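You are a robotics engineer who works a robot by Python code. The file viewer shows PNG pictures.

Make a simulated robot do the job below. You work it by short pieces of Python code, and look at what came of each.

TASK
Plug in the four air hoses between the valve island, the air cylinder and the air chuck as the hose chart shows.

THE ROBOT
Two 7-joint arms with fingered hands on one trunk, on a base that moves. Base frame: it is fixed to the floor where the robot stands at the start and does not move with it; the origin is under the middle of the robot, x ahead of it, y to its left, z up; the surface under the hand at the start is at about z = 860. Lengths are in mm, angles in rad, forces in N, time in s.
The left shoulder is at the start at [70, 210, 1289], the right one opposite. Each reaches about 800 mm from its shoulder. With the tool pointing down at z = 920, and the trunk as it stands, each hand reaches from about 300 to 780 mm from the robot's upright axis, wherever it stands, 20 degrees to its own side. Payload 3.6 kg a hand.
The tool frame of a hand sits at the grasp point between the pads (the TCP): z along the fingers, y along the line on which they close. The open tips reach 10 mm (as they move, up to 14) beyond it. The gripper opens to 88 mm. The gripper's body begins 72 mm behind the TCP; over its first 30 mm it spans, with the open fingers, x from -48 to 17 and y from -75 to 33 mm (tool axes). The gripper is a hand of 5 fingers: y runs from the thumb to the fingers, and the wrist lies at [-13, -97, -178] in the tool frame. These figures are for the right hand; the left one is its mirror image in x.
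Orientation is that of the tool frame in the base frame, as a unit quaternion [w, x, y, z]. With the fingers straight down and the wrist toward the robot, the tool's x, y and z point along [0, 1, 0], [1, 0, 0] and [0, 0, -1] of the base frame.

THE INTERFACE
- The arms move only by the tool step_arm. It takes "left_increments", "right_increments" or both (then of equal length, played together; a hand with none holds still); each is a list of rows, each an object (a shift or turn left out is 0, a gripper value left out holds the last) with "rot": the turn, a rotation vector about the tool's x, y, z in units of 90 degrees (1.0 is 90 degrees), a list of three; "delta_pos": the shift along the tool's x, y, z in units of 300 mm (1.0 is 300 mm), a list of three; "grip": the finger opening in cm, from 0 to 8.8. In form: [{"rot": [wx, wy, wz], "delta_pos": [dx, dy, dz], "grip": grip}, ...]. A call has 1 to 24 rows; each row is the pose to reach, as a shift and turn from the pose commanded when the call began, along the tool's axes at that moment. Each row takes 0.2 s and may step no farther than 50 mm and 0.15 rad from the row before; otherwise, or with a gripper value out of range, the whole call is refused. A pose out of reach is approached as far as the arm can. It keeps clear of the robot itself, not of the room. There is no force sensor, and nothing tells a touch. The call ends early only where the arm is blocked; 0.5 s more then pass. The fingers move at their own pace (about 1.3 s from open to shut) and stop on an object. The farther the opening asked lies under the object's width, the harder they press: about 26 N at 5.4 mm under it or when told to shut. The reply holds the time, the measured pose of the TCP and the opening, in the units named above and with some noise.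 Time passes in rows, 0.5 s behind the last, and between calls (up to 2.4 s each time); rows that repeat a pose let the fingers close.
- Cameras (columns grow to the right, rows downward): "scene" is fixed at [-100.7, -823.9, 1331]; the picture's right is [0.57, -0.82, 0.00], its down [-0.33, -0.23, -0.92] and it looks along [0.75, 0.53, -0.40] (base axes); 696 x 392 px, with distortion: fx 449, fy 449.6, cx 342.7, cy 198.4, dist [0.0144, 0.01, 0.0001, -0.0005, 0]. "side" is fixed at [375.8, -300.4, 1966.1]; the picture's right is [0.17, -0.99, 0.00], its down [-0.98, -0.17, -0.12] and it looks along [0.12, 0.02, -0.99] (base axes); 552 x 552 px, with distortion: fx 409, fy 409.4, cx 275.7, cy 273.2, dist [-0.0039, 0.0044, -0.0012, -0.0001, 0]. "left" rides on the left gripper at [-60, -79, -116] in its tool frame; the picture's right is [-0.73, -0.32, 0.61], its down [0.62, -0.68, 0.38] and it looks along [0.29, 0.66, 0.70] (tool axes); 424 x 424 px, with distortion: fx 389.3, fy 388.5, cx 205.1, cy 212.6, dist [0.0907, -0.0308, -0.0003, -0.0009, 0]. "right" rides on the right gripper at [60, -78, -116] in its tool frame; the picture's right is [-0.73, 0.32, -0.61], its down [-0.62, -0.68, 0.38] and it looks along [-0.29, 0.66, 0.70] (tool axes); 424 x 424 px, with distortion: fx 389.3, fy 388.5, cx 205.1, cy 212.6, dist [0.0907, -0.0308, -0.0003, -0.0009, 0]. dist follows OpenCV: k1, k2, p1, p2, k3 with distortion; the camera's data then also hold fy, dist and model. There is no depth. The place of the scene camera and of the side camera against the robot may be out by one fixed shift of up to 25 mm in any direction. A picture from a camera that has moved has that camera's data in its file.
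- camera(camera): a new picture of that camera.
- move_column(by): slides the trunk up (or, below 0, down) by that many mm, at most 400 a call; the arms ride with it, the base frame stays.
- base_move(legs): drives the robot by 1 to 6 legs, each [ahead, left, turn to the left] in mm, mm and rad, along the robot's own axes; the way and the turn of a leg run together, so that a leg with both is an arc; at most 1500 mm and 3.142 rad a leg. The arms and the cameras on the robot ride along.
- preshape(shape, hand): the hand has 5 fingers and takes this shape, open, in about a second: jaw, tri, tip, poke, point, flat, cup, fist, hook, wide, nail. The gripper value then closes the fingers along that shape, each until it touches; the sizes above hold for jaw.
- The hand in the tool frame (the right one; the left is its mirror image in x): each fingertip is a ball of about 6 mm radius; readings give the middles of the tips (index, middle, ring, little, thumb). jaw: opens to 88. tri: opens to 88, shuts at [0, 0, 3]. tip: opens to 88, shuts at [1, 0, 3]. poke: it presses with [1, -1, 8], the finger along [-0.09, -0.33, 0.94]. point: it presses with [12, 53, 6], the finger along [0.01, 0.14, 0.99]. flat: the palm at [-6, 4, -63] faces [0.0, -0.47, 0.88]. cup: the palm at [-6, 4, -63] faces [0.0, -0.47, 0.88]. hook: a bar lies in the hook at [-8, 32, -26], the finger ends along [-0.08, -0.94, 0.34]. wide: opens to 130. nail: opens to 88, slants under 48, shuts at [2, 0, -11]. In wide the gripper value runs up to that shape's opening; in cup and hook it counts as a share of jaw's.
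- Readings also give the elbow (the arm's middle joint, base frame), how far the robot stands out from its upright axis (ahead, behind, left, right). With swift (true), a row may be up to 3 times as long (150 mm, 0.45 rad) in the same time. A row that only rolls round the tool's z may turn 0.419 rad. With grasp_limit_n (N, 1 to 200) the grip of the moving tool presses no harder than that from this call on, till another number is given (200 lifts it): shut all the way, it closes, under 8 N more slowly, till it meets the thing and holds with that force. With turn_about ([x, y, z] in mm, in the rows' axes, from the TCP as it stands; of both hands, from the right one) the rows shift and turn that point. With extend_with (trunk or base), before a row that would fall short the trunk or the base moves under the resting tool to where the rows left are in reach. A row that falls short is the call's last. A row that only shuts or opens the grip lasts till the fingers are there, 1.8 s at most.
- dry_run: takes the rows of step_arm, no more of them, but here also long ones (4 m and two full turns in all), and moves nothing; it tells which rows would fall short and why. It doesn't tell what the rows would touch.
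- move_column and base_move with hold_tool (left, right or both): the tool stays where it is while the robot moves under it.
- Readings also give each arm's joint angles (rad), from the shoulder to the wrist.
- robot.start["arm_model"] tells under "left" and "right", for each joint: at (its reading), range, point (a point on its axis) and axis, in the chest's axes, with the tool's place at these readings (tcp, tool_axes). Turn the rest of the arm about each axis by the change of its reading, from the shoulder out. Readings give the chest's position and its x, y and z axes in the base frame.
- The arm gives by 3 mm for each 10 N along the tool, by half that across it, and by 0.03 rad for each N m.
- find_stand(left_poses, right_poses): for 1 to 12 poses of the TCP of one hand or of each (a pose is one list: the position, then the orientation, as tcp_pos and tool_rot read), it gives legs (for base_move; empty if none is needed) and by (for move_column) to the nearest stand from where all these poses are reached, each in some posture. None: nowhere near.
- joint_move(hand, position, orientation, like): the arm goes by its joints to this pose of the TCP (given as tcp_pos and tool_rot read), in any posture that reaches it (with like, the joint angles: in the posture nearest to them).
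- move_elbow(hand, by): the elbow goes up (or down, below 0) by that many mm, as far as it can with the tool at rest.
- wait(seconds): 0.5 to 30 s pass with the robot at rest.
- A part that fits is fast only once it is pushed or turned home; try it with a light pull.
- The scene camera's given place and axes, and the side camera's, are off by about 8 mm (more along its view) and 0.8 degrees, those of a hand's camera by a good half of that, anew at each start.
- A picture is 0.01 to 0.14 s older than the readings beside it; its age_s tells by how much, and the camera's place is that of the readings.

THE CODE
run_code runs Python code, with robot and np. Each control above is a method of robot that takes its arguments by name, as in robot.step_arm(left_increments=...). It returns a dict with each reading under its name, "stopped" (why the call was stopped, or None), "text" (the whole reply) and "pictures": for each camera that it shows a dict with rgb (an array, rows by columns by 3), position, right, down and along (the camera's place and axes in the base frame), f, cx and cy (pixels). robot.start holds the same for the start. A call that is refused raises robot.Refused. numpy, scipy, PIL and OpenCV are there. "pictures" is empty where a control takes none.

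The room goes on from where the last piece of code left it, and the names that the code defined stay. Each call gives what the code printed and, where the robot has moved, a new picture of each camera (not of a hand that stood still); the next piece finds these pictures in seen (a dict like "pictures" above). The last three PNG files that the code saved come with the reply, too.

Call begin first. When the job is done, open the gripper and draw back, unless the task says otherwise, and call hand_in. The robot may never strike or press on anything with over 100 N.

Request:
begin()

```text
The code runs in /workdir/runs/start0.
clock: 0.0
left_tcp_pos: [518.6, -8.6, 1233.7]
left_tool_rot: [-0.002, 0.707, 0.707, 0.0]
left_opening: 87.8
left_shape: jaw
left_fingertips: [[-4.7, 48.2, 2.0], [8.3, 49.7, 3.6], [23.5, 49.3, 0.3], [36.3, 48.1, -16.5], [0.3, -49.7, 1.1]]
left_joint angles: [2.03, 0.347, -1.709, 1.777, 1.354, -1.412, 1.459]
left_elbow: [337.5, 289.6, 1417.7]
right_tcp_pos: [369.3, -432.5, 1152.2]
right_tool_rot: [-0.001, 0.707, 0.707, 0.001]
right_opening: 87.7
right_shape: jaw
right_fingertips: [[5.0, 49.9, 2.2], [-9.2, 49.6, 4.0], [-22.4, 50.3, -0.7], [-36.4, 47.7, -16.1], [-0.4, -49.6, 0.9]]
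right_joint angles: [-0.71, 1.143, 1.1, 2.253, 1.325, -1.414, 0.293]
right_elbow: [10.7, -499.5, 1201.2]
trunk travel left (down, up): [-825.0, 115.0]
robot x, y, heading: [2.5, 1.5, 0.003]
stands out: [582.0, 267.0, 344.0, 567.0]
chest position: [3.1, -2.6, 1289.0]
chest axes: [[1.0, 0.0, -0.002], [0.0, 1.0, 0.0015], [0.002, -0.0015, 1.0]]
at 0 s; pictures: scene, right, left, side
```

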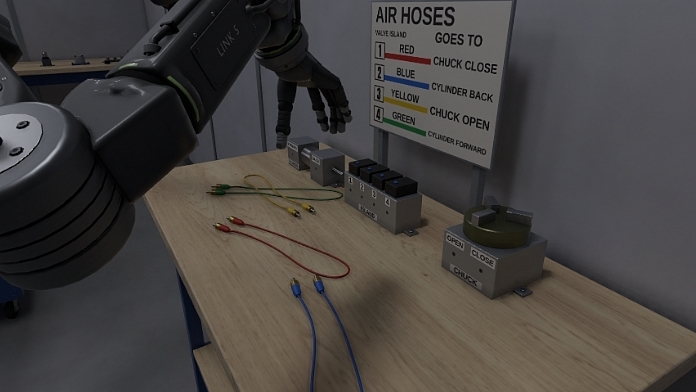

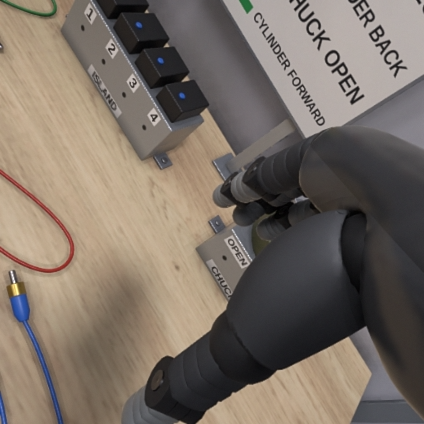

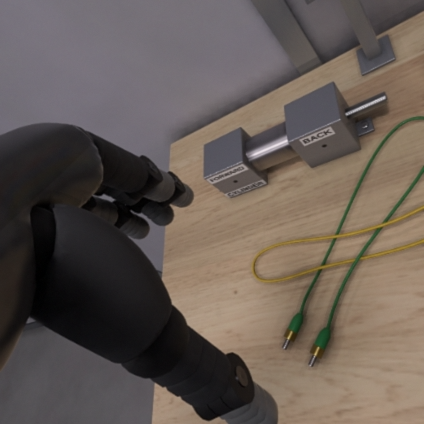

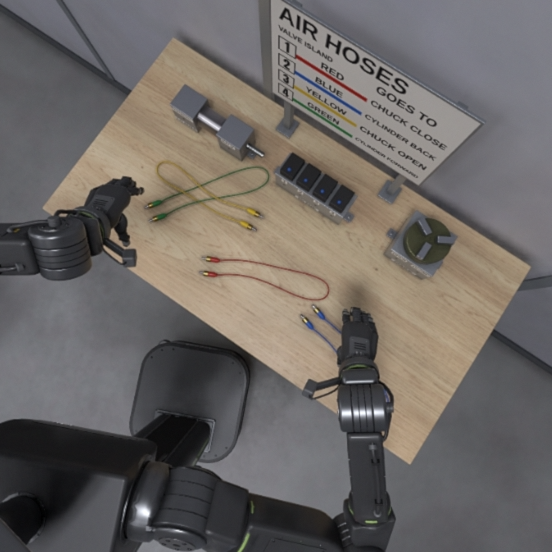

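```python
import numpy as np, cv2, json
from PIL import Image
s=robot.start
for k,v in s.items():
    if k=='pictures':
        for c,p in v.items():
            print(c,{kk:(vv if kk!='rgb' else vv.shape) for kk,vv in p.items()})
    else: print(k,v)
def up(img,name,box=None,k=3):
    if box is not None:
        x0,y0,x1,y1=box; img=img[y0:y1,x0:x1]
    Image.fromarray(img).resize((img.shape[1]*k,img.shape[0]*k),Image.BICUBIC).save(name)
P=s['pictures']
up(P['scene']['rgb'],'a.png',(180,0,600,392),3)
up(P['side']['rgb'],'b.png',(100,0,500,400),3)
up(P['left']['rgb'],'c.png',None,3)
```

```text
stopped None
text clock: 0.0
left_tcp_pos: [518.6, -8.6, 1233.7]
left_tool_rot: [-0.002, 0.707, 0.707, 0.0]
left_opening: 87.8
left_shape: jaw
left_fingertips: [[-4.7, 48.2, 2.0], [8.3, 49.7, 3.6], [23.5, 49.3, 0.3], [36.3, 48.1, -16.5], [0.3, -49.7, 1.1]]
left_joint angles: [2.03, 0.347, -1.709, 1.777, 1.354, -1.412, 1.459]
left_elbow: [337.5, 289.6, 1417.7]
right_tcp_pos: [369.3, -432.5, 1152.2]
right_tool_rot: [-0.001, 0.707, 0.707, 0.001]
right_opening: 87.7
right_shape: jaw
right_fingertips: [[5.0, 49.9, 2.2], [-9.2, 49.6, 4.0], [-22.4, 50.3, -0.7], [-36.4, 47.7, -16.1], [-0.4, -49.6, 0.9]]
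right_joint angles: [-0.71, 1.143, 1.1, 2.253, 1.325, -1.414, 0.293]
right_elbow: [10.7, -499.5, 1201.2]
trunk travel left (down, up): [-825.0, 115.0]
robot x, y, heading: [2.5, 1.5, 0.003]
stands out: [582.0, 267.0, 344.0, 567.0]
chest position: [3.1, -2.6, 1289.0]
chest axes: [[1.0, 0.0, -0.002], [0.0, 1.0, 0.0015], [0.002, -0.0015, 1.0]]
clock 0.0
left_tcp_pos [518.6, -8.6, 1233.7]
left_tool_rot [-0.002, 0.707, 0.707, 0.0]
left_opening 87.8
left_shape jaw
left_fingertips [[-4.7, 48.2, 2.0], [8.3, 49.7, 3.6], [23.5, 49.3, 0.3], [36.3, 48.1, -16.5], [0.3, -49.7, 1.1]]
left_joint angles [2.03, 0.347, -1.709, 1.777, 1.354, -1.412, 1.459]
left_elbow [337.5, 289.6, 1417.7]
right_tcp_pos [369.3, -432.5, 1152.2]
right_tool_rot [-0.001, 0.707, 0.707, 0.001]
right_opening 87.7
right_shape jaw
right_fingertips [[5.0, 49.9, 2.2], [-9.2, 49.6, 4.0], [-22.4, 50.3, -0.7], [-36.4, 47.7, -16.1], [-0.4, -49.6, 0.9]]
right_joint angles [-0.71, 1.143, 1.1, 2.253, 1.325, -1.414, 0.293]
right_elbow [10.7, -499.5, 1201.2]
trunk travel left (down, up) [-825.0, 115.0]
robot x, y, heading [2.5, 1.5, 0.003]
stands out [582.0, 267.0, 344.0, 567.0]
chest position [3.1, -2.6, 1289.0]
chest axes [[1.0, 0.0, -0.002], [0.0, 1.0, 0.0015], [0.002, -0.0015, 1.0]]
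scene {'position': array([-100.7, -823.9, 1331. ]), 'right': array([ 0.5748, -0.8183,  0.    ]), 'down': array([-0.325 , -0.2283, -0.9177]), 'along': array([ 0.751 ,  0.5275, -0.3972]), 'f': 449.0, 'cx': 342.7, 'cy': 198.4, 'fy': 449.6, 'dist': array([ 0.0144,  0.01  ,  0.0001, -0.0005,  0.    ]), 'model': 'radial', 'age_s': 0.11, 'rgb': (392, 696, 3)}
right {'position': array([ 289.4, -374.4, 1267.6]), 'right': array([ 0.3212, -0.7271,  0.6068]), 'down': array([-0.6813, -0.6225, -0.3852]), 'along': array([ 0.6578, -0.2896, -0.6952]), 'f': 389.3, 'cx': 205.1, 'cy': 212.6, 'fy': 388.5, 'dist': array([ 0.0907, -0.0308, -0.0003, -0.0009,  0.    ]), 'model': 'radial', 'age_s': 0.028, 'rgb': (424, 424, 3)}
left {'position': array([ 440. ,  -68.3, 1349.9]), 'right': array([-0.323 , -0.7249, -0.6084]), 'down': array([-0.6817,  0.6242, -0.3817]), 'along': array([ 0.6565,  0.2914, -0.6958]), 'f': 389.3, 'cx': 205.1, 'cy': 212.6, 'fy': 388.5, 'dist': array([ 0.0907, -0.0308, -0.0003, -0.0009,  0.    ]), 'model': 'radial', 'age_s': 0.027, 'rgb': (424, 424, 3)}
side {'position': array([ 375.8, -300.4, 1966.1]), 'right': array([ 0.1719, -0.9851,  0.    ]), 'down': array([-0.9781, -0.1707, -0.1189]), 'along': array([ 0.1172,  0.0204, -0.9929]), 'f': 409.0, 'cx': 275.7, 'cy': 273.2, 'fy': 409.4, 'dist': array([-0.0039,  0.0044, -0.0012, -0.0001,  0.    ]), 'model': 'radial', 'age_s': 0.124, 'rgb': (552, 552, 3)}
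arm_model {'left': {'at': [2.02999, 0.34767, -1.70903, 1.77605, 1.35438, -1.41145, 1.45822], 'range': [[-1.15192, 2.96706], [-0.40143, 2.56563], [-2.56563, 2.56563], [0.03491, 2.51327], [-2.86234, 2.86234], [-1.41372, 1.41372], [-3.00197, 3.00197]], 'point': [[67.4, 144.2, 0.1], [67.4, 212.2, 0.0], [144.9, 243.6, 38.4], [336.3, 289.8, 129.0], [379.6, 202.5, 135.7], [416.1, 8.2, 124.3], [449.3, 8.1, 80.5]], 'axis': [[0.0, -1.0, 0.0015], [-0.4451, 0.0013, 0.8955], [-0.8419, -0.3413, -0.418], [0.3988, 0.1282, -0.908], [-0.1843, 0.9812, 0.0576], [-0.7918, -0.1135, -0.6002], [-0.6042, 0.0015, 0.7968]], 'slides': [False, False, False, False, False, False, False], 'tcp': [513.5, -4.7, -53.2], 'tool_axes': [[-0.0001, 1.0, -0.0019], [1.0, 0.0001, 0.003], [0.003, -0.0019, -1.0]]}, 'right': {'at': [-0.71052, 1.14249, 1.09886, 2.25252, 1.32453, -1.41337, 0.29374], 'range': [[-1.15192, 2.96706], [-0.40143, 2.56563], [-2.56563, 2.56563], [0.03491, 2.51327], [-2.86234, 2.86234], [-1.41372, 1.41372], [-3.00197, 3.00197]], 'point': [[67.4, -140.5, 0.5], [67.4, -208.4, 0.6], [42.5, -292.2, -28.3], [9.9, -498.4, -86.4], [98.8, -499.0, -46.1], [266.7, -442.3, 42.3], [299.9, -442.3, -1.5]], 'axis': [[0.0, -1.0, 0.0015], [-0.7593, 0.0009, 0.6507], [-0.2702, -0.9102, -0.314], [-0.4071, -0.1875, 0.8939], [0.8478, 0.2866, 0.4462], [0.2304, -0.9569, 0.1768], [0.6047, -0.0016, -0.7965]], 'slides': [False, False, False, False, False, False, False], 'tcp': [364.2, -430.0, -135.2], 'tool_axes': [[0.0002, 1.0, -0.0019], [1.0, -0.0002, 0.0036], [0.0036, -0.0019, -1.0]]}}
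at 0 s; pictures: a.png, b.png, c.png
```

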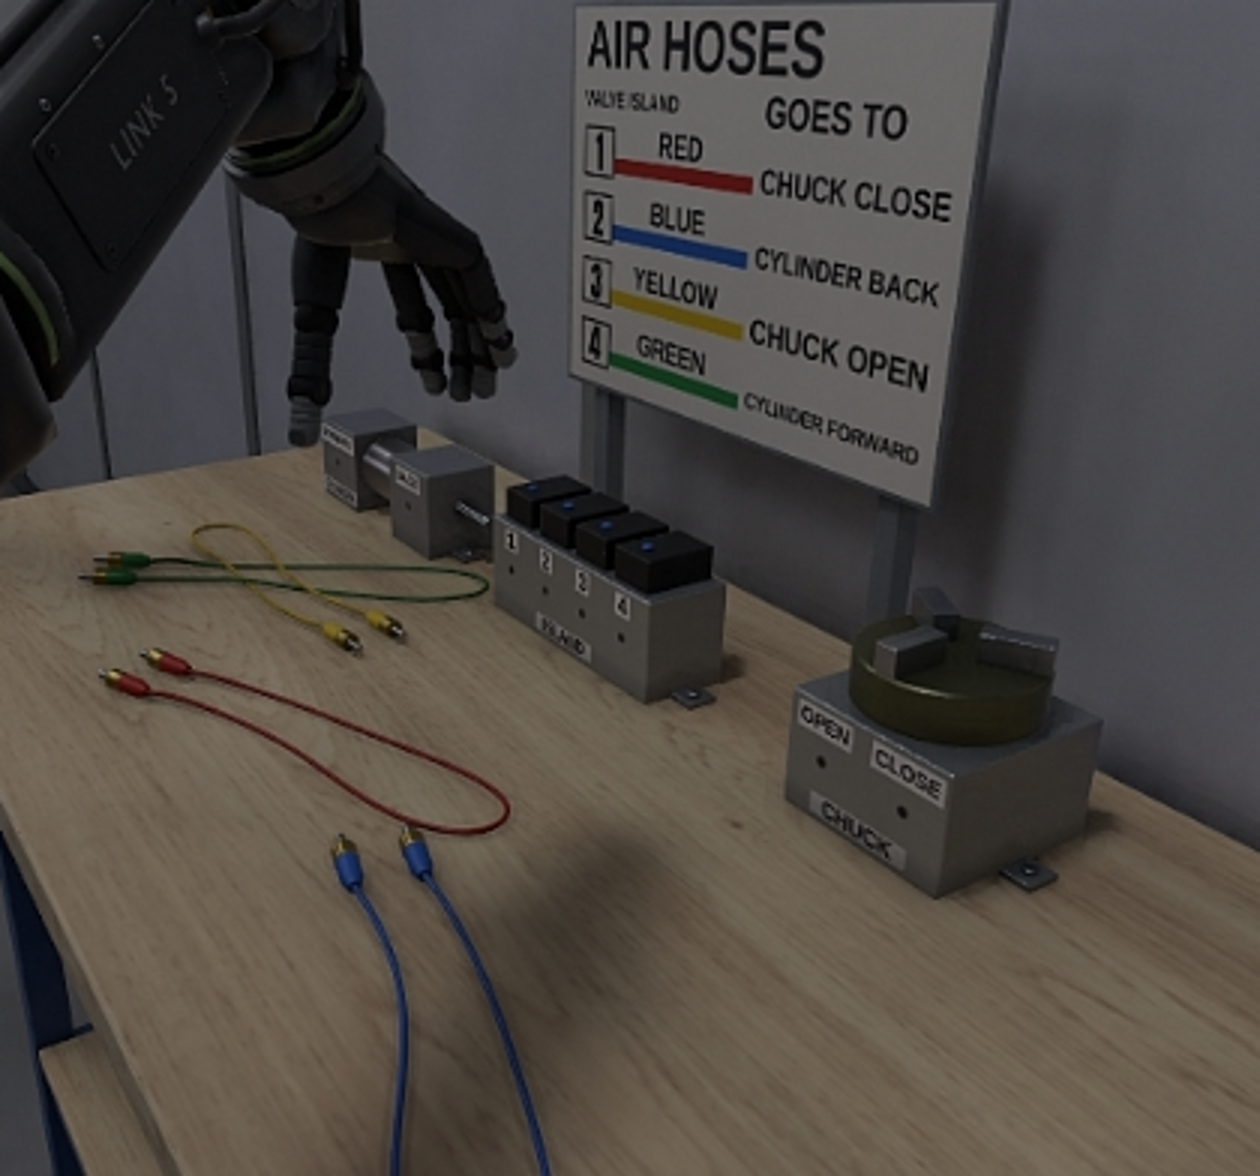

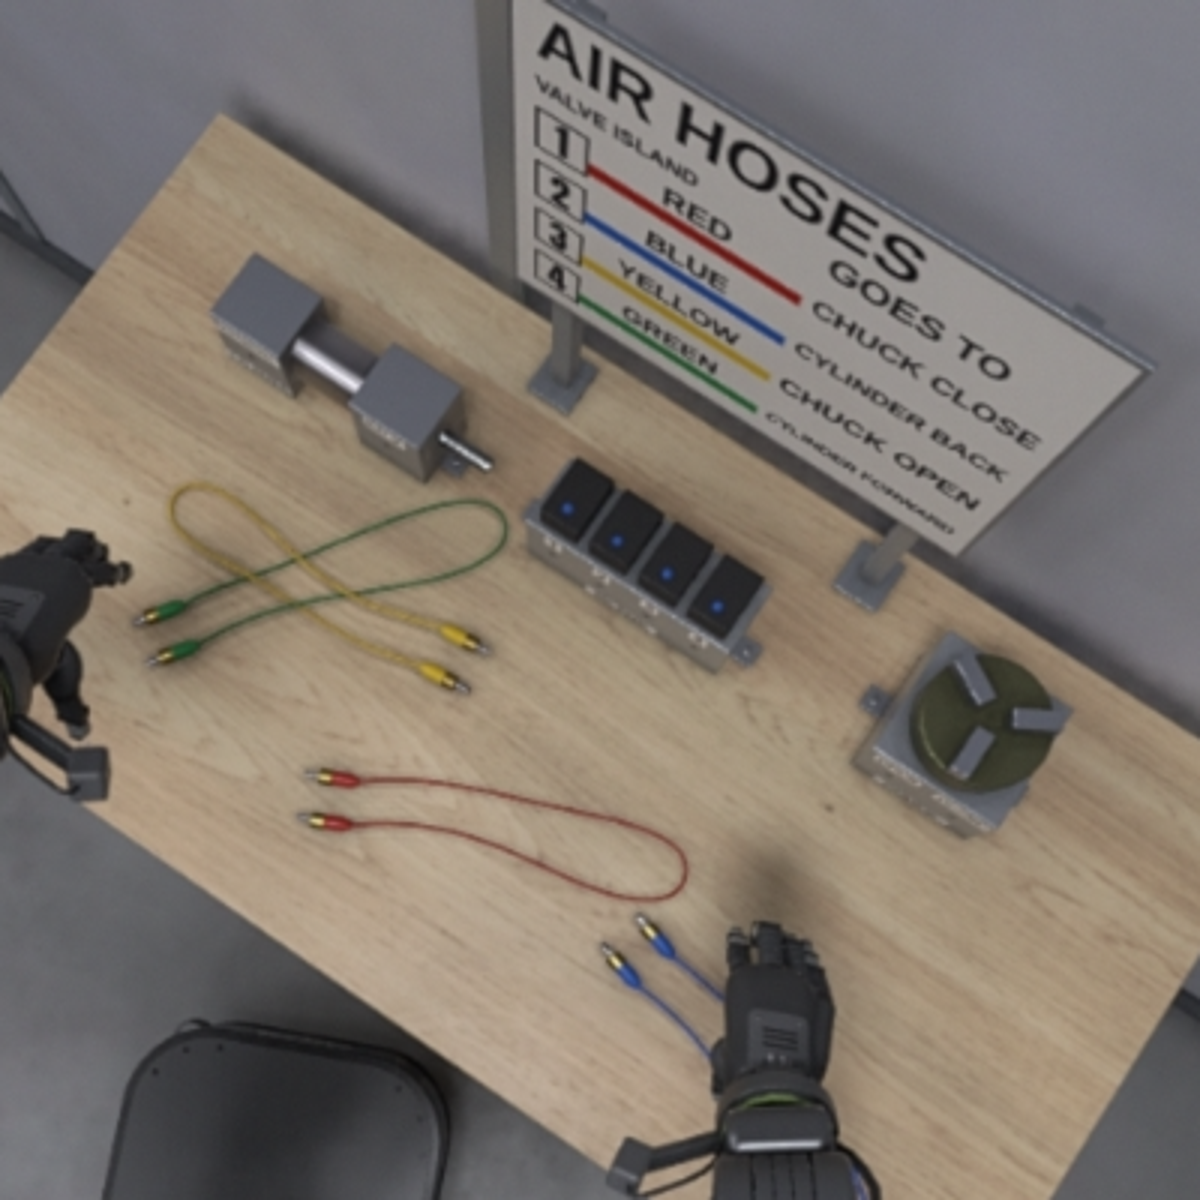

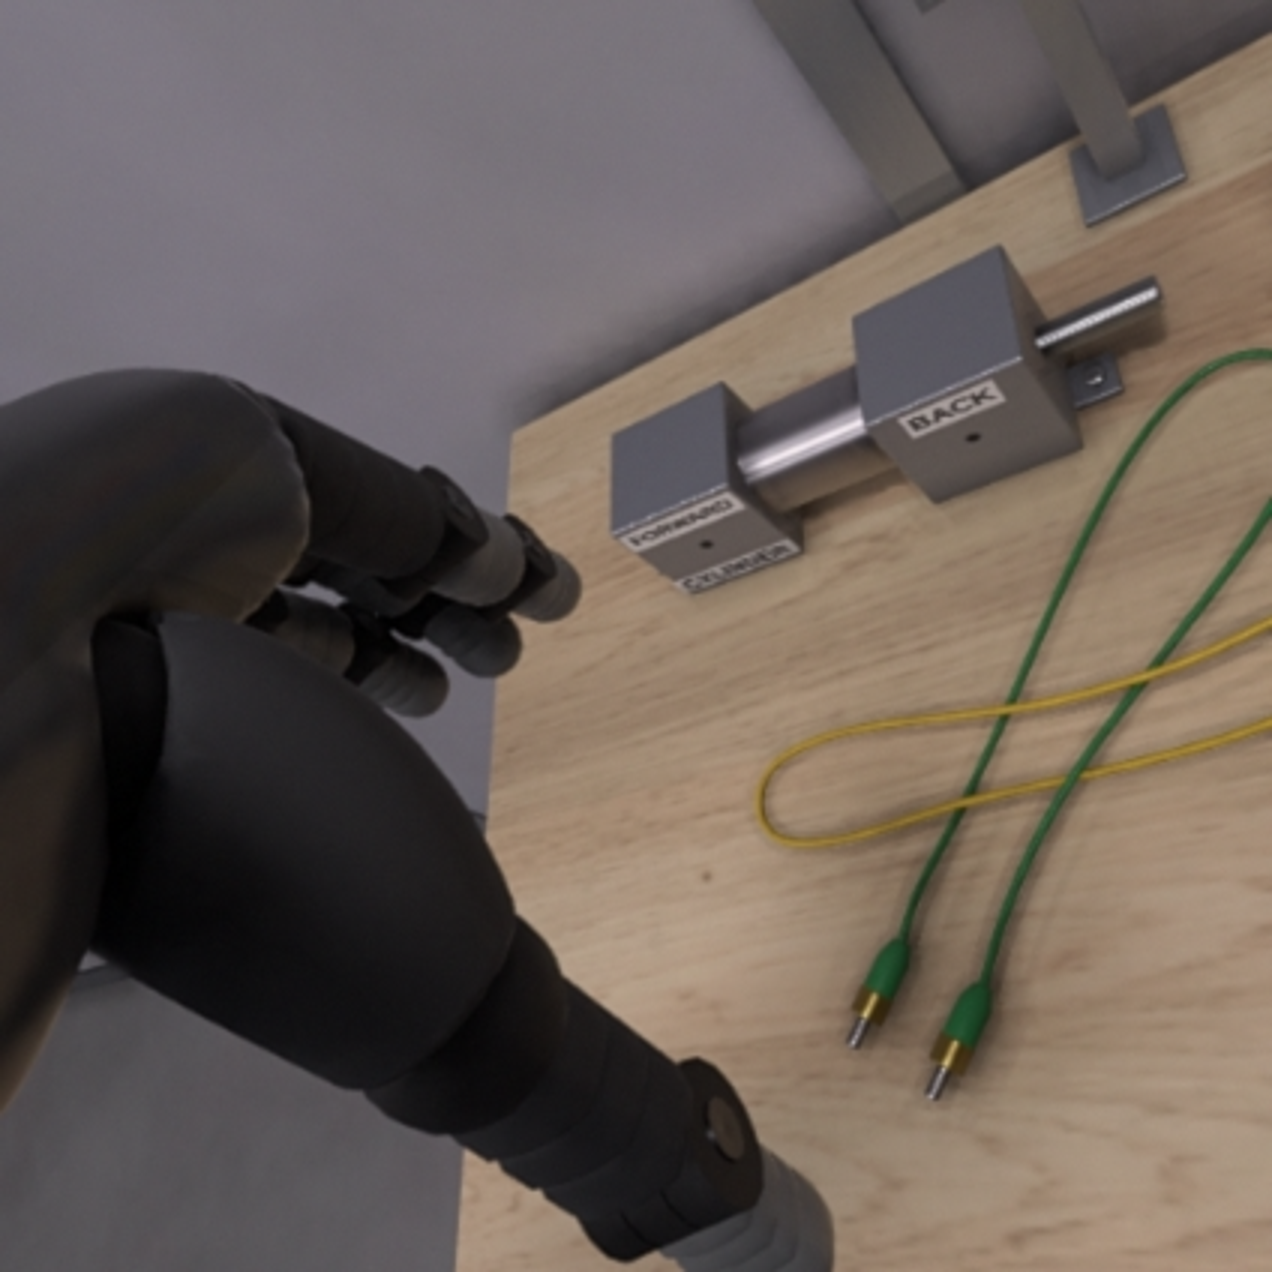

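```python
from scipy.spatial.transform import Rotation as Rot
from scipy.optimize import least_squares
np.set_printoptions(precision=2,suppress=True,linewidth=160)
def Kmat(c): return np.array([[c['f'],0,c['cx']],[0,c['fy'],c['cy']],[0,0,1.]])
def Rc(c): return np.array([c['right'],c['down'],c['along']],float)
def proj(c,X):
    X=np.atleast_2d(np.array(X,float)); q=(X-c['position'])@Rc(c).T
    uv,_=cv2.projectPoints(q.reshape(-1,1,3),np.zeros(3),np.zeros(3),Kmat(c),np.array(c['dist'],float))
    return uv.reshape(-1,2)
def ray(c,uv):
    n=cv2.undistortPoints(np.array(uv,float).reshape(1,1,2),Kmat(c),np.array(c['dist'],float)).ravel()
    d=np.array([n[0],n[1],1.])@Rc(c); return d/np.linalg.norm(d)
def onz(c,uv,z):
    d=ray(c,uv); return c['position']+d*(z-c['position'][2])/d[2]
def tri(obs):
    A=np.zeros((3,3));b=np.zeros(3)
    for c,uv in obs:
        d=ray(c,uv);M=np.eye(3)-np.outer(d,d);A+=M;b+=M@c['position']
    X=np.linalg.solve(A,b)
    return X,[float(np.linalg.norm(np.cross(ray(c,uv),X-c['position'])).round(1)) for c,uv in obs]
S=P['side'];C=P['scene'];L=P['left'];Rr=P['right']
sd=lambda x,y:(100+(x+.5)/3-.5,(y+.5)/3-.5)
sc=lambda x,y:(180+(x+.5)/3-.5,(y+.5)/3-.5)
l3=lambda x,y:((x+.5)/3-.5,(y+.5)/3-.5)
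print('table corners',[onz(S,p,860) for p in [(174,38),(43,207),(411,464),(530,266)]])
print('green tip1',tri([(S,sd(137,623)),(C,sc(93,559)),(L,l3(853,1046))]))
print('green tip2',tri([(S,sd(149,663)),(C,sc(78,577)),(L,l3(932,1097))]))
print('red tip1',tri([(S,sd(303,775)),(C,sc(141,654))]))
print('red tip2',tri([(S,sd(297,818)),(C,sc(99,675))]))
print('blue1',tri([(S,sd(604,945)),(C,sc(341,836))]))
print('blue2',tri([(S,sd(639,915)),(C,sc(406,828)),(Rr,(11.5,271))]))
print('yel1',tri([(S,sd(492,653)),(C,sc(405,634))]))
print('yel2',tri([(S,sd(469,691)),(C,sc(361,652))]))
print('fwd',tri([(C,sc(338,462)),(L,l3(706,544))]))
print('back',tri([(C,sc(408,506)),(L,l3(973,437))]))
for n,a,b in [(1,(511,570),(86,36)),(2,(545,591),(104,63)),(3,(582,613),(124,94)),(4,(621,637),(144,127)),('open',(821,762),(224,258))]:
    print(n,tri([(C,sc(*a)),(Rr,b)]))
up(Rr['rgb'],'a.png',None,3)
```

```text
table corners [array([1136.13,  133.94,  860.  ]), array([577.06, 390.9 , 860.  ]), array([  77.29, -707.56,  860.  ]), array([ 644.77, -958.77,  860.  ])]
green tip1 (array([616.46, 107.74, 881.65]), [6.4, 4.4, 2.3])
green tip2 (array([583.46,  88.91, 879.99]), [5.0, 3.9, 1.6])
red tip1 (array([508.75, -71.56, 879.91]), [1.4, 1.4])
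red tip2 (array([468.85, -72.72, 878.85]), [2.7, 2.7])
blue1 (array([ 405.89, -361.92,  881.5 ]), [1.3, 1.3])
blue2 (array([ 437.51, -386.34,  879.76]), [2.8, 1.6, 1.8])
yel1 (array([ 647.25, -219.09,  883.51]), [1.1, 1.1])
yel2 (array([ 610.52, -204.51,  878.27]), [0.9, 0.9])
fwd (array([863.83,  42.62, 916.75]), [4.6, 4.6])
back (array([808.19, -89.67, 913.03]), [5.1, 5.1])
1 (array([ 704.38, -277.71,  930.94]), [1.8, 1.8])
2 (array([ 701.8 , -310.77,  921.81]), [2.2, 2.2])
3 (array([ 688.73, -351.81,  918.26]), [2.7, 2.7])
4 (array([ 669.6 , -395.88,  917.25]), [3.3, 3.3])
open (array([ 593.55, -578.17,  910.55]), [5.0, 5.0])
at 0 s; pictures: a.png
```

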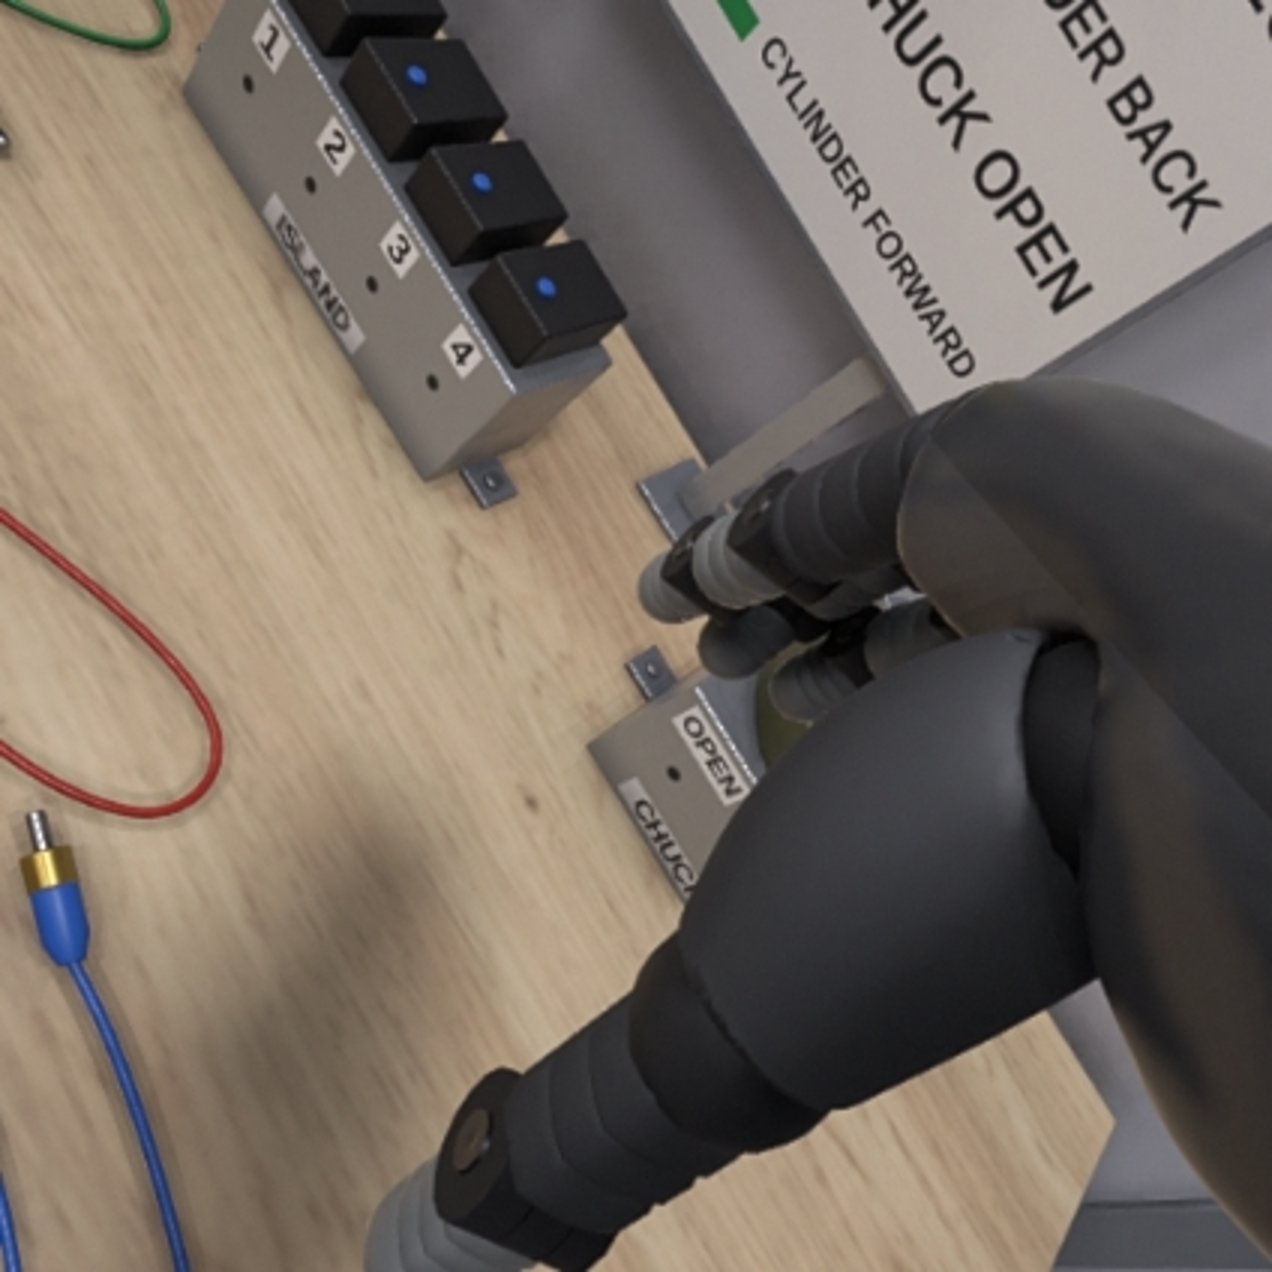

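```python
import time
for i in range(3):
    t=time.time(); r=robot.camera(camera='right'); p=r['pictures']['right']
    print(time.time()-t, r.keys() if i==0 else '', p['position'],p['right'],p['along'].tolist())
print(r['text'])
for i in range(4):
    t=time.time(); r=robot.wait(seconds=0.5); print(time.time()-t,r['clock'],r['right_tcp_pos'],r['right_tool_rot'],r['left_tcp_pos'],r['left_tool_rot'],r['robot x, y, heading'])
import os; print(os.cpu_count())
up(L['rgb'],'a.png',(290,200,400,290),10)
```

```text
1.113060474395752 dict_keys(['stopped', 'text', 'taken', 'pictures']) [ 289.4 -374.4 1267.6] [ 0.32 -0.73  0.61] [0.6578, -0.2896, -0.6952]
0.838498592376709  [ 289.4 -374.4 1267.6] [ 0.32 -0.73  0.61] [0.6578, -0.2896, -0.6952]
0.7536745071411133  [ 289.4 -374.4 1267.6] [ 0.32 -0.73  0.61] [0.6578, -0.2896, -0.6952]
taken
0.558990478515625 0.5 [369.4, -432.0, 1152.2] [-0.001, 0.707, 0.707, 0.0] [518.8, -8.2, 1234.0] [-0.002, 0.707, 0.707, 0.0] [2.5, 1.5, 0.003]
0.5404458045959473 1.0 [369.4, -432.0, 1152.3] [-0.001, 0.707, 0.707, 0.0] [518.7, -8.2, 1234.0] [-0.002, 0.707, 0.707, 0.0] [2.5, 1.5, 0.003]
0.5320241451263428 1.5 [369.4, -432.0, 1152.3] [-0.001, 0.707, 0.707, 0.0] [518.7, -8.2, 1234.0] [-0.002, 0.707, 0.707, 0.0] [2.5, 1.5, 0.003]
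0.5089986324310303 2.0 [369.4, -432.0, 1152.3] [-0.001, 0.707, 0.707, 0.0] [518.7, -8.2, 1234.0] [-0.002, 0.707, 0.707, 0.0] [2.5, 1.5, 0.003]
2
at 2 s; pictures: scene, side, a.png
```

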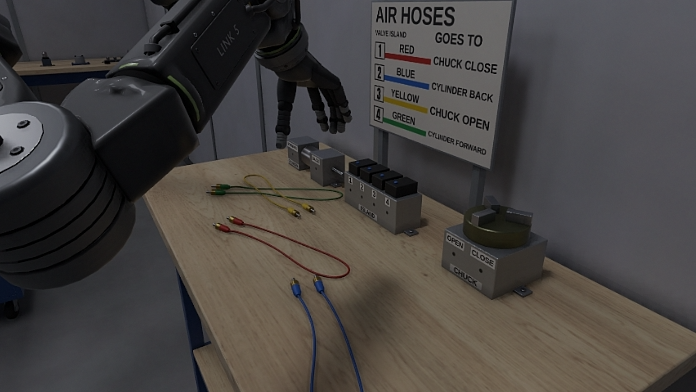

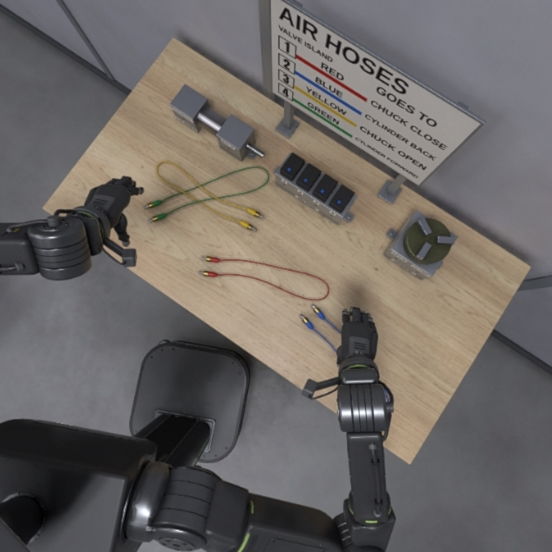

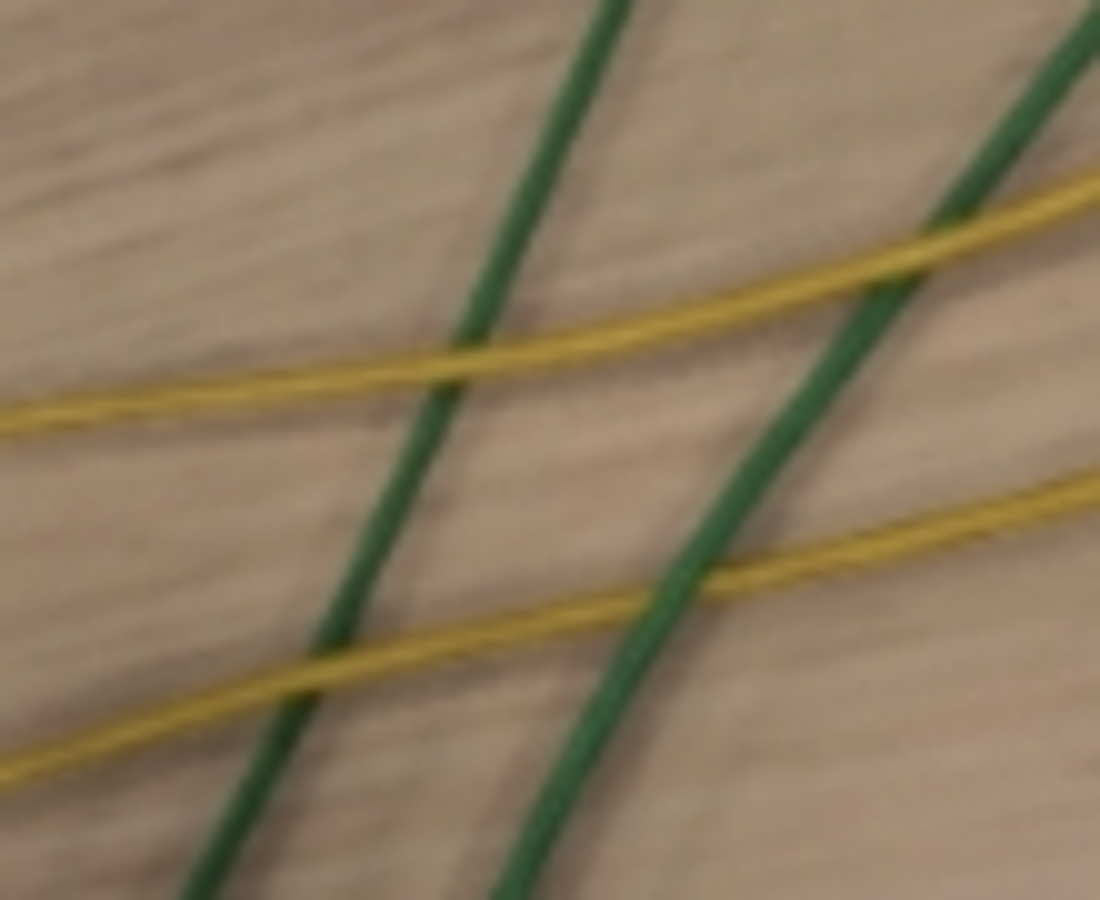

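```python
AM=robot.start['arm_model']
def q2R(q): return Rot.from_quat([q[1],q[2],q[3],q[0]]).as_matrix()
def R2q(R):
    q=Rot.from_matrix(R).as_quat(); return [float(q[3]),float(q[0]),float(q[1]),float(q[2])]
def rod(a,t):
    K=np.array([[0,-a[2],a[1]],[a[2],0,-a[0]],[-a[1],a[0],0]]); return np.eye(3)+np.sin(t)*K+(1-np.cos(t))*K@K
MD={}
for h in AM:
    m=AM[h]; ax=np.array(m['axis']);ax/=np.linalg.norm(ax,axis=1)[:,None]
    T=np.array(m['tool_axes']).T; T=Rot.from_matrix(T).as_matrix()
    MD[h]=dict(at=np.array(m['at']),rng=np.array(m['range']),pt=np.array(m['point']),ax=ax,tcp=np.array(m['tcp']),T=T)
def fk(h,q,full=False):
    m=MD[h];R=np.eye(3);t=np.zeros(3);pts=[];axs=[]
    for i in range(7):
        pts.append(R@m['pt'][i]+t);axs.append(R@m['ax'][i])
        Ri=rod(m['ax'][i],q[i]-m['at'][i]); t=R@(m['pt'][i]-Ri@m['pt'][i])+t; R=R@Ri
    p=R@m['tcp']+t
    if full: return p,R@m['T'],np.array(pts),np.array(axs)
    return p,R@m['T']
def ik(h,p,R,q0,it=60,mg=0.03):
    m=MD[h];q=np.array(q0,float);lo=m['rng'][:,0]+mg;hi=m['rng'][:,1]-mg
    for k in range(it):
        pp,RR,pts,axs=fk(h,q,True)
        e=np.r_[(p-pp)/300,Rot.from_matrix(R@RR.T).as_rotvec()]
        if np.linalg.norm(e)<1e-3: return q,True
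        J=np.r_[np.cross(axs,pp-pts).T/300,axs.T]
        w=np.ones(7)
        for _ in range(3):
            Jw=J*w; dq=w*(Jw.T@np.linalg.solve(Jw@Jw.T+1e-3*np.eye(6),e))
            bad=((q+dq>hi)&(q>=hi-1e-6))|((q+dq<lo)&(q<=lo+1e-6))
            if not bad.any():break
            w[bad]=0
        n=np.abs(dq).max()
        if n>0.4:dq*=0.4/n
        q=np.clip(q+dq,lo,hi)
    return q,False
def Rz(a): return rod(np.array([0,0,1.]),np.radians(a))
def gripR(h,head,tilt=0,roll=0):
    # plug heading (deg) along the index side; tilt: hand leans back about tool y
    f=np.array([np.cos(np.radians(head)),np.sin(np.radians(head)),0]);z=np.array([0,0,-1.]);t=np.radians(tilt)
    zt=z*np.cos(t)+f*np.sin(t); xi=f*np.cos(t)-z*np.sin(t)
    x=xi if h=='right' else -xi
    return rod(f,np.radians(roll))@np.array([x,np.cross(zt,x),zt]).T
rng=np.random.default_rng(0)
def anyik(h,p,R,n=6):
    m=MD[h];out=[]
    for k in range(n):
        q0=m['at'] if k==0 else rng.uniform(m['rng'][:,0],m['rng'][:,1])
        q,ok=ik(h,p,R,q0,40)
        if ok: out.append(q)
    return out
t=time.time()
for tilt in (0,20):
  print('tilt',tilt)
  for (x,y) in [(450,0),(450,-200),(450,-400),(600,0),(600,-200),(600,-400),(300,-500),(450,200)]:
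    row=''
    for head in range(-60,181,20):
        sol=anyik('right',np.array([x,y,-350.]),gripR('right',head,tilt),5)
        row+=' %4d'%head if sol else '    .'
    print((x,y),row)
print(time.time()-t)
```

```text
tilt 0
(450, 0)     .    .    .    .   20    .   60    .    .  120  140  160  180
(450, -200)     .    .    .    .    .   40    .   80  100  120  140    .  180
(450, -400)     .  -40    .    0   20   40   60   80  100  120  140    .  180
(600, 0)     .    .    .    .    .   40   60    .  100  120    .  160  180
(600, -200)     .    .    .    0    .    .   60    .  100  120  140  160    .
(600, -400)     .    .  -20    0   20   40   60   80  100  120  140    .    .
(300, -500)   -60  -40  -20    0   20   40   60   80  100  120  140  160  180
(450, 200)     .    .    .    .    .    .    .    .    .  120  140  160  180
tilt 20
(450, 0)     .    .    .    0    .    .   60   80  100  120  140  160  180
(450, -200)     .    .    .    .    .   40    .   80  100  120  140  160  180
(450, -400)   -60    .    .    0   20   40   60   80  100  120  140    .    .
(600, 0)     .    .    .    .   20    .   60   80    .  120    .    .    .
(600, -200)     .    .    .    .   20   40   60    .  100  120    .    .    .
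(600, -400)     .  -40  -20    0   20   40   60   80  100    .    .    .    .
(300, -500)   -60  -40  -20    0   20   40   60   80  100  120  140  160    .
(450, 200)     .    .    .    .    .    .    .   80  100  120  140  160  180
14.117028951644897
at 2 s; pictures: none, as the robot has not moved
```

```python
def sweep(h,p,tilt,heads):
    res={}
    q=MD[h]['at'] if h=='right' else np.array([0.5,0.5,0,1.5,0,0,0])
    i0=int(np.argmin(np.abs(np.array(heads)-(90 if h=='right' else -90))))
    sol=anyik(h,p,gripR(h,heads[i0],tilt),8)
    if not sol: return res
    sol.sort(key=lambda q:abs(q[6])+abs(q[4])*.3)
    for rngi in (range(i0,len(heads)),range(i0,-1,-1)):
        q=sol[0]
        for i in rngi:
            q2,ok=ik(h,p,gripR(h,heads[i],tilt),q,80)
            if not ok: break
            q=q2;res[heads[i]]=q
    return res
heads=list(range(-60,181,10))
for z in (-390,-490):
 for tilt in (0,20):
  print('z',z,'tilt',tilt)
  for (x,y) in [(450,0),(450,-200),(450,-400),(550,0),(550,-200),(550,-400),(350,-500)]:
    r=sweep('right',np.array([x,y,z*1.]),tilt,heads)
    if r: print((x,y),min(r),max(r),r[min(r)],fk('right',r[min(r)],True)[2][3])
    else: print((x,y),None)
```

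```text
z -390 tilt 0
(450, 0) 0 160 [ 1.62 -0.31 -2.47  1.21 -1.26  1.38 -0.19] [354.6  -97.06  -9.23]
(450, -200) 50 180 [-0.03 -0.37  0.06  2.   -0.69 -1.34  0.47] [  88.84  -99.15 -286.77]
(450, -400) -50 180 [ 1.63  0.69 -2.49  1.3   1.78 -1.38  2.95] [ 316.73 -389.38   -6.96]
(550, 0) 70 180 [ 0.37 -0.29 -0.41  1.38 -0.56 -1.38  0.79] [ 197.61 -109.91 -260.78]
(550, -200) -10 130 [ 1.56  0.15 -2.43  1.09 -1.47  1.38 -0.47] [ 373.26 -236.02  -25.15]
(550, -400) -30 170 [ 1.48  0.47 -2.4   0.83  1.7  -1.38  2.48] [ 347.24 -328.72  -46.21]
(350, -500) -50 180 [ 1.7   1.12 -2.51  1.57  1.47 -1.38  2.92] [ 218.13 -477.19   -2.38]
z -390 tilt 20
(450, 0) 40 180 [-0.09 -0.37 -0.48  1.78 -0.9  -1.34  1.34] [  67.49  -85.04 -281.81]
(450, -200) 10 180 [-0.07 -0.36 -0.04  1.95 -0.92 -1.38  1.38] [  75.83  -99.04 -287.4 ]
(450, -400) -30 170 [ 0.37 -0.37  0.64  1.7  -1.13 -1.38  1.55] [ 196.58 -114.68 -263.03]
(550, 0) 40 170 [ 0.26 -0.37 -0.35  1.43 -0.78 -1.3   1.39] [ 166.    -88.23 -265.5 ]
(550, -200) 10 170 [ 0.27 -0.37  0.1   1.57 -0.94 -1.33  1.42] [ 172.38 -100.37 -268.25]
(550, -400) -60 130 [ 1.14 -0.2   1.51  0.69 -2.05 -1.38  2.41] [ 347.27 -176.89 -124.52]
(350, -500) -60 160 [ 0.58 -0.31  1.08  1.69 -1.3  -1.38  1.68] [ 243.07 -140.65 -243.38]
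z -490 tilt 0
(450, 0) 50 180 [ 0.06 -0.37 -0.42  1.33 -0.92 -1.32  1.25] [ 112.39  -86.51 -278.85]
(450, -200) 20 180 [ 0.06 -0.29  0.01  1.54 -0.9  -1.38  1.27] [ 113.23 -121.04 -291.36]
(450, -400) -60 180 [ 0.96 -0.17  1.54  0.82 -1.78 -1.38  2.08] [ 320.1  -186.68 -174.46]
(550, 0) 30 180 [ 0.8  -0.37 -0.83  0.36 -0.26 -1.36  1.92] [ 280.53  -77.29 -179.29]
(550, -200) -10 180 [ 0.77 -0.37  0.67  0.6  -1.39 -1.38  1.89] [ 286.85 -114.23 -194.21]
(550, -400) -20 140 [ 0.98  0.28 -1.28  0.26  0.68 -1.33  2.12] [ 323.13 -266.74 -161.19]
(350, -500) -60 180 [ 0.72 -0.1   1.34  1.17 -1.4  -1.38  1.69] [ 275.1  -205.84 -227.06]
z -490 tilt 20
(450, 0) 20 180 [ 0.03 -0.37 -0.46  1.3  -1.03 -1.35  1.97] [ 102.8   -85.41 -279.75]
(450, -200) -10 180 [ 0.03 -0.37  0.04  1.5  -1.08 -1.36  1.95] [ 105.81  -98.8  -284.86]
(450, -400) -60 140 [ 0.64 -0.28  0.99  1.05 -1.44 -1.38  2.3 ] [ 260.89 -145.91 -230.98]
(550, 0) 20 140 [ 0.45 -0.37 -0.42  0.81 -0.86 -1.28  2.09] [ 214.11  -86.4  -241.41]
(550, -200) -20 140 [ 0.53 -0.37  0.29  0.85 -1.21 -1.37  2.24] [ 237.98 -106.74 -235.07]
(550, -400) -40 100 [ 0.74  0.04  0.31  0.52 -0.92 -1.37  2.38] [ 294.25 -230.97 -206.77]
(350, -500) -60 140 [ 0.36 -0.16  0.91  1.38 -1.1  -1.38  2.01] [ 194.01 -183.84 -279.3 ]
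at 2 s; pictures: none, as the robot has not moved
```

```python
from scipy.optimize import minimize
def bestq(h,p,R,q0=None,seeds=3):
    m=MD[h];lo,hi=m['rng'].T;best=None
    sg=1 if h=='right' else -1
    S0=[np.array([0.4,0.2,0.3*sg,1.2,-0.9*sg,-1.1,1.7*sg]),np.array([0.3,0.6,0.0,1.3,0,-0.9,0.5*sg]),np.array([0.9,0.2,1.2*sg,1.0,-1.5*sg,-1.2,2*sg])] if q0 is None else [q0]
    for s0 in S0[:seeds]:
        q,ok=ik(h,p,R,s0,60,0.0)
        if not ok: continue
        for k in range(25):
            pp,RR,pts,axs=fk(h,q,True);J=np.r_[np.cross(axs,pp-pts).T/300,axs.T]
            n=np.linalg.svd(J)[2][-1]
            g=-np.exp(-(q-lo)/0.1)+np.exp(-(hi-q)/0.1)
            st=-np.sign(n@g)*0.2*0.88**k
            q2,ok=ik(h,p,R,q+n*st,10,0.0)
            if ok:q=q2
        mg=min((q-lo).min(),(hi-q).min())
        if best is None or mg>best[0]:best=(mg,q)
    return best
# table frame: x=depth, y=left ; base at (bd,bu,yaw)
def chest(pt,bd,bu,yaw,cz): return Rz(-yaw)@(np.array(pt,float)-[bd,bu,cz])
t=time.time()
for roll in (0,-15,15):
 for yaw in (0,25,45):
  for du in (150,300,450):
    out=[]
    for cz in (1300,1390):
        b=bestq('right',chest([735,0,905],60,du,yaw,cz),gripR('right',-yaw,0,roll),seeds=2)
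        out.append('None' if b is None else '%.2f %s'%b)
    print(roll,yaw,du,out)
print(time.time()-t, gripR('right',0,0,15)@[-13,-97,-178])
```

```text
0 0 150 ['None', 'None']
0 0 300 ['None', 'None']
0 0 450 ['None', 'None']
0 25 150 ['0.23 [ 1.34 -0.17  2.    0.86 -2.45 -1.02  1.69]', 'None']
0 25 300 ['0.43 [ 1.24  0.03  1.82  0.94 -2.11 -0.91  1.31]', '0.26 [ 0.96  0.29  1.55  0.3  -1.92 -1.04  1.69]']
0 25 450 ['0.43 [ 1.05  0.44  1.57  0.58 -1.74 -0.98  1.19]', 'None']
0 45 150 ['0.47 [ 1.33  0.06  2.    1.26 -2.17 -0.84  1.37]', '0.51 [ 1.05  0.14  1.94  0.92 -2.05 -0.9   1.56]']
0 45 300 ['0.62 [ 1.18  0.35  1.94  1.2  -1.87 -0.79  1.  ]', '0.54 [ 0.86  0.4   1.86  0.85 -1.71 -0.87  1.27]']
0 45 450 ['0.56 [ 0.91  0.75  1.96  0.79 -1.69 -0.85  0.92]', 'None']
-15 0 150 ['None', 'None']
-15 0 300 ['None', 'None']
-15 0 450 ['None', 'None']
-15 25 150 ['0.15 [ 1.19 -0.14  1.78  0.58 -2.54 -1.26  1.92]', 'None']
-15 25 300 ['0.39 [ 1.13 -0.01  1.7   0.83 -2.33 -0.98  1.62]', 'None']
-15 25 450 ['0.46 [ 0.98  0.36  1.48  0.58 -1.96 -0.96  1.46]', 'None']
-15 45 150 ['0.40 [ 1.18 -0.    1.86  1.12 -2.35 -0.97  1.66]', '0.34 [ 0.96  0.17  1.87  0.67 -2.37 -1.08  1.93]']
-15 45 300 ['0.62 [ 1.07  0.24  1.86  1.15 -2.12 -0.79  1.36]', '0.48 [ 0.77  0.35  1.73  0.72 -1.98 -0.93  1.65]']
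-15 45 450 ['0.57 [ 0.76  0.6   1.76  0.84 -1.72 -0.84  1.19]', 'None']
15 0 150 ['None', 'None']
15 0 300 ['None', 'None']
15 0 450 ['None', 'None']
15 25 150 ['0.29 [ 1.44 -0.11  2.12  0.99 -2.23 -0.92  1.4 ]', '0.36 [ 1.07  0.02  1.69  0.54 -1.82 -1.05  1.58]']
15 25 300 ['0.51 [ 1.36  0.15  2.01  0.95 -2.01 -0.9   1.07]', '0.41 [ 1.    0.31  1.66  0.45 -1.64 -1.01  1.35]']
15 25 450 ['None', 'None']
15 45 150 ['0.53 [ 1.38  0.16  2.03  1.32 -1.85 -0.87  1.02]', '0.53 [ 1.11  0.21  2.01  1.03 -1.73 -0.88  1.19]']
15 45 300 ['0.53 [ 1.28  0.5   2.04  1.17 -1.73 -0.88  0.75]', '0.44 [ 0.86  0.5   1.91  0.84 -1.4  -0.97  0.98]']
15 45 450 ['0.40 [ 0.87  0.95  2.09  0.55 -1.58 -1.02  0.83]', 'None']
2.337716817855835 [-13.    47.63 197.04]
at 2 s; pictures: none, as the robot has not moved
```

```python
ST={}
def upd(r):
    for k,v in r.items():
        if k not in('pictures',): ST[k]=v
    if r.get('stopped'): print('STOPPED:',r['stopped'])
    return r
upd(robot.wait(seconds=0.5))
def pose(h): return np.array(ST[h+'_tcp_pos'],float),q2R(ST[h+'_tool_rot'])
def rows_to(p0,R0,p1,R1,grip=None,step=30,ang=0.11,nmin=1):
    dp=R0.T@(np.array(p1,float)-p0); rv=Rot.from_matrix(R0.T@R1).as_rotvec()
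    n=max(nmin,int(np.ceil(np.linalg.norm(dp)/step)),int(np.ceil(np.linalg.norm(rv)/ang)))
    rows=[]
    for i in range(1,n+1):
        r={'delta_pos':(dp*i/n/300).tolist(),'rot':(rv*i/n/(np.pi/2)).tolist()}
        if grip is not None:r['grip']=grip
        rows.append(r)
    return rows
def go(h,p1,R1=None,grip=None,step=30,ang=0.11,hold=0,quiet=False,**kw):
    p1=np.array(p1,float)
    if R1 is None:R1=pose(h)[1]
    for _ in range(8):
        p0,R0=pose(h); rows=rows_to(p0,R0,p1,R1,grip,step,ang); last=len(rows)+hold<=24
        rows=(rows+[rows[-1]]*hold)[:24]
        r=upd(robot.step_arm(**{h+'_increments':rows},**kw))
        if r['stopped'] or last: break
    p,R=pose(h); e=p-p1; ea=np.degrees(Rot.from_matrix(R@R1.T).as_rotvec())
    if not quiet or np.linalg.norm(e)>3: print(h,'at',p,'err',e,ea,'open',ST[h+'_opening'],'q',np.array(ST[h+'_joint angles']))
    return r
def dry(h,p1,R1):
    p0,R0=pose(h); rows=rows_to(p0,R0,p1,R1,None,60,0.2)
    return robot.dry_run(**{h+'_increments':rows})['text']
TA=-24.5; RT=Rz(TA)
def W(d,u,z): return RT@np.array([d,u,z],float)
def Tb(p): return np.array(p)@RT
def topview(c,z=868,name='top.png',d=(250,1050),u=(-700,700),s=1.0,grid=100):
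    dd=np.arange(d[1],d[0],-1/s);uu=np.arange(u[1],u[0],-1/s);U,D=np.meshgrid(uu,dd)
    X=np.c_[D.ravel(),U.ravel(),np.full(D.size,z)]@RT.T
    q=(X-c['position'])@Rc(c).T; x=q[:,0]/q[:,2];y=q[:,1]/q[:,2];r2=x*x+y*y;k=c['dist'];f=1+k[0]*r2+k[1]*r2*r2
    mx=(x*f+2*k[2]*x*y+k[3]*(r2+2*x*x))*c['f']+c['cx'];my=(y*f+k[2]*(r2+2*y*y)+2*k[3]*x*y)*c['fy']+c['cy']
    mx[(q[:,2]<10)|(r2>1.2)]=-9
    im=cv2.remap(c['rgb'],mx.reshape(D.shape).astype('f4'),my.reshape(D.shape).astype('f4'),cv2.INTER_CUBIC)
    if grid:
        for g in range(int(np.ceil(d[0]/grid))*grid,int(d[1]),grid):
            y0=int((d[1]-g)*s);cv2.putText(im,str(g),(2,y0),0,0.4,(255,255,255),1)
            for g2 in range(int(np.ceil(u[0]/grid))*grid,int(u[1]),grid): cv2.drawMarker(im,(int((u[1]-g2)*s),y0),(255,255,255),0,6,1)
        for g in range(int(np.ceil(u[0]/grid))*grid,int(u[1]),grid): cv2.putText(im,str(g),(int((u[1]-g)*s)-10,12),0,0.4,(255,255,255),1)
    if name: Image.fromarray(im).save(name)
    return im
topview(S);
for z in (100,200,300): print(z,[onz(S,p,z)[:2] for p in [(190,343),(249,400),(133,400),(241,357),(200,461)]])
print('chart',Tb(tri([(S,sd(520,280)),(C,sc(568,376))])[0]),Tb(tri([(S,sd(957,556)),(C,sc(932,508))])[0]),Tb(tri([(S,sd(1150,368)),(C,sc(1003,0))])[0]))
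print('chuck top',Tb(tri([(S,sd(1070,712)),(C,sc(1058,640))])[0]), 'valve',Tb(tri([(S,sd(717,606)),(C,sc(648,547))])[0]))
print('shelf',[Tb(onz(C,sc(40,1050),z)) for z in (150,200,250,300)])
```

```text
100 [array([217.79,  63.91]), array([  18.06, -242.74]), array([-70.78, 264.15]), array([ 196.41, -173.73]), array([-273.36,  -78.56])]
200 [array([226.26,  44.38]), array([  37.23, -245.83]), array([-46.85, 233.9 ]), array([ 206.02, -180.51]), array([-238.58,  -90.45])]
300 [array([234.73,  24.86]), array([  56.4 , -248.92]), array([-22.92, 203.65]), array([ 215.64, -187.3 ]), array([-203.79, -102.34])]
chart [ 916.91  200.6  1030.96] [ 924.29 -215.76 1031.01] [ 924.46 -215.01 1334.89]
chuck top [ 876.75 -359.5  1005.75] valve [798.79 -79.12 982.84]
shelf [array([436.07, 624.23, 150.  ]), array([428.19, 564.29, 200.  ]), array([420.32, 504.36, 250.  ]), array([412.44, 444.42, 300.  ])]
at 3 s; pictures: scene, side, top.png
```

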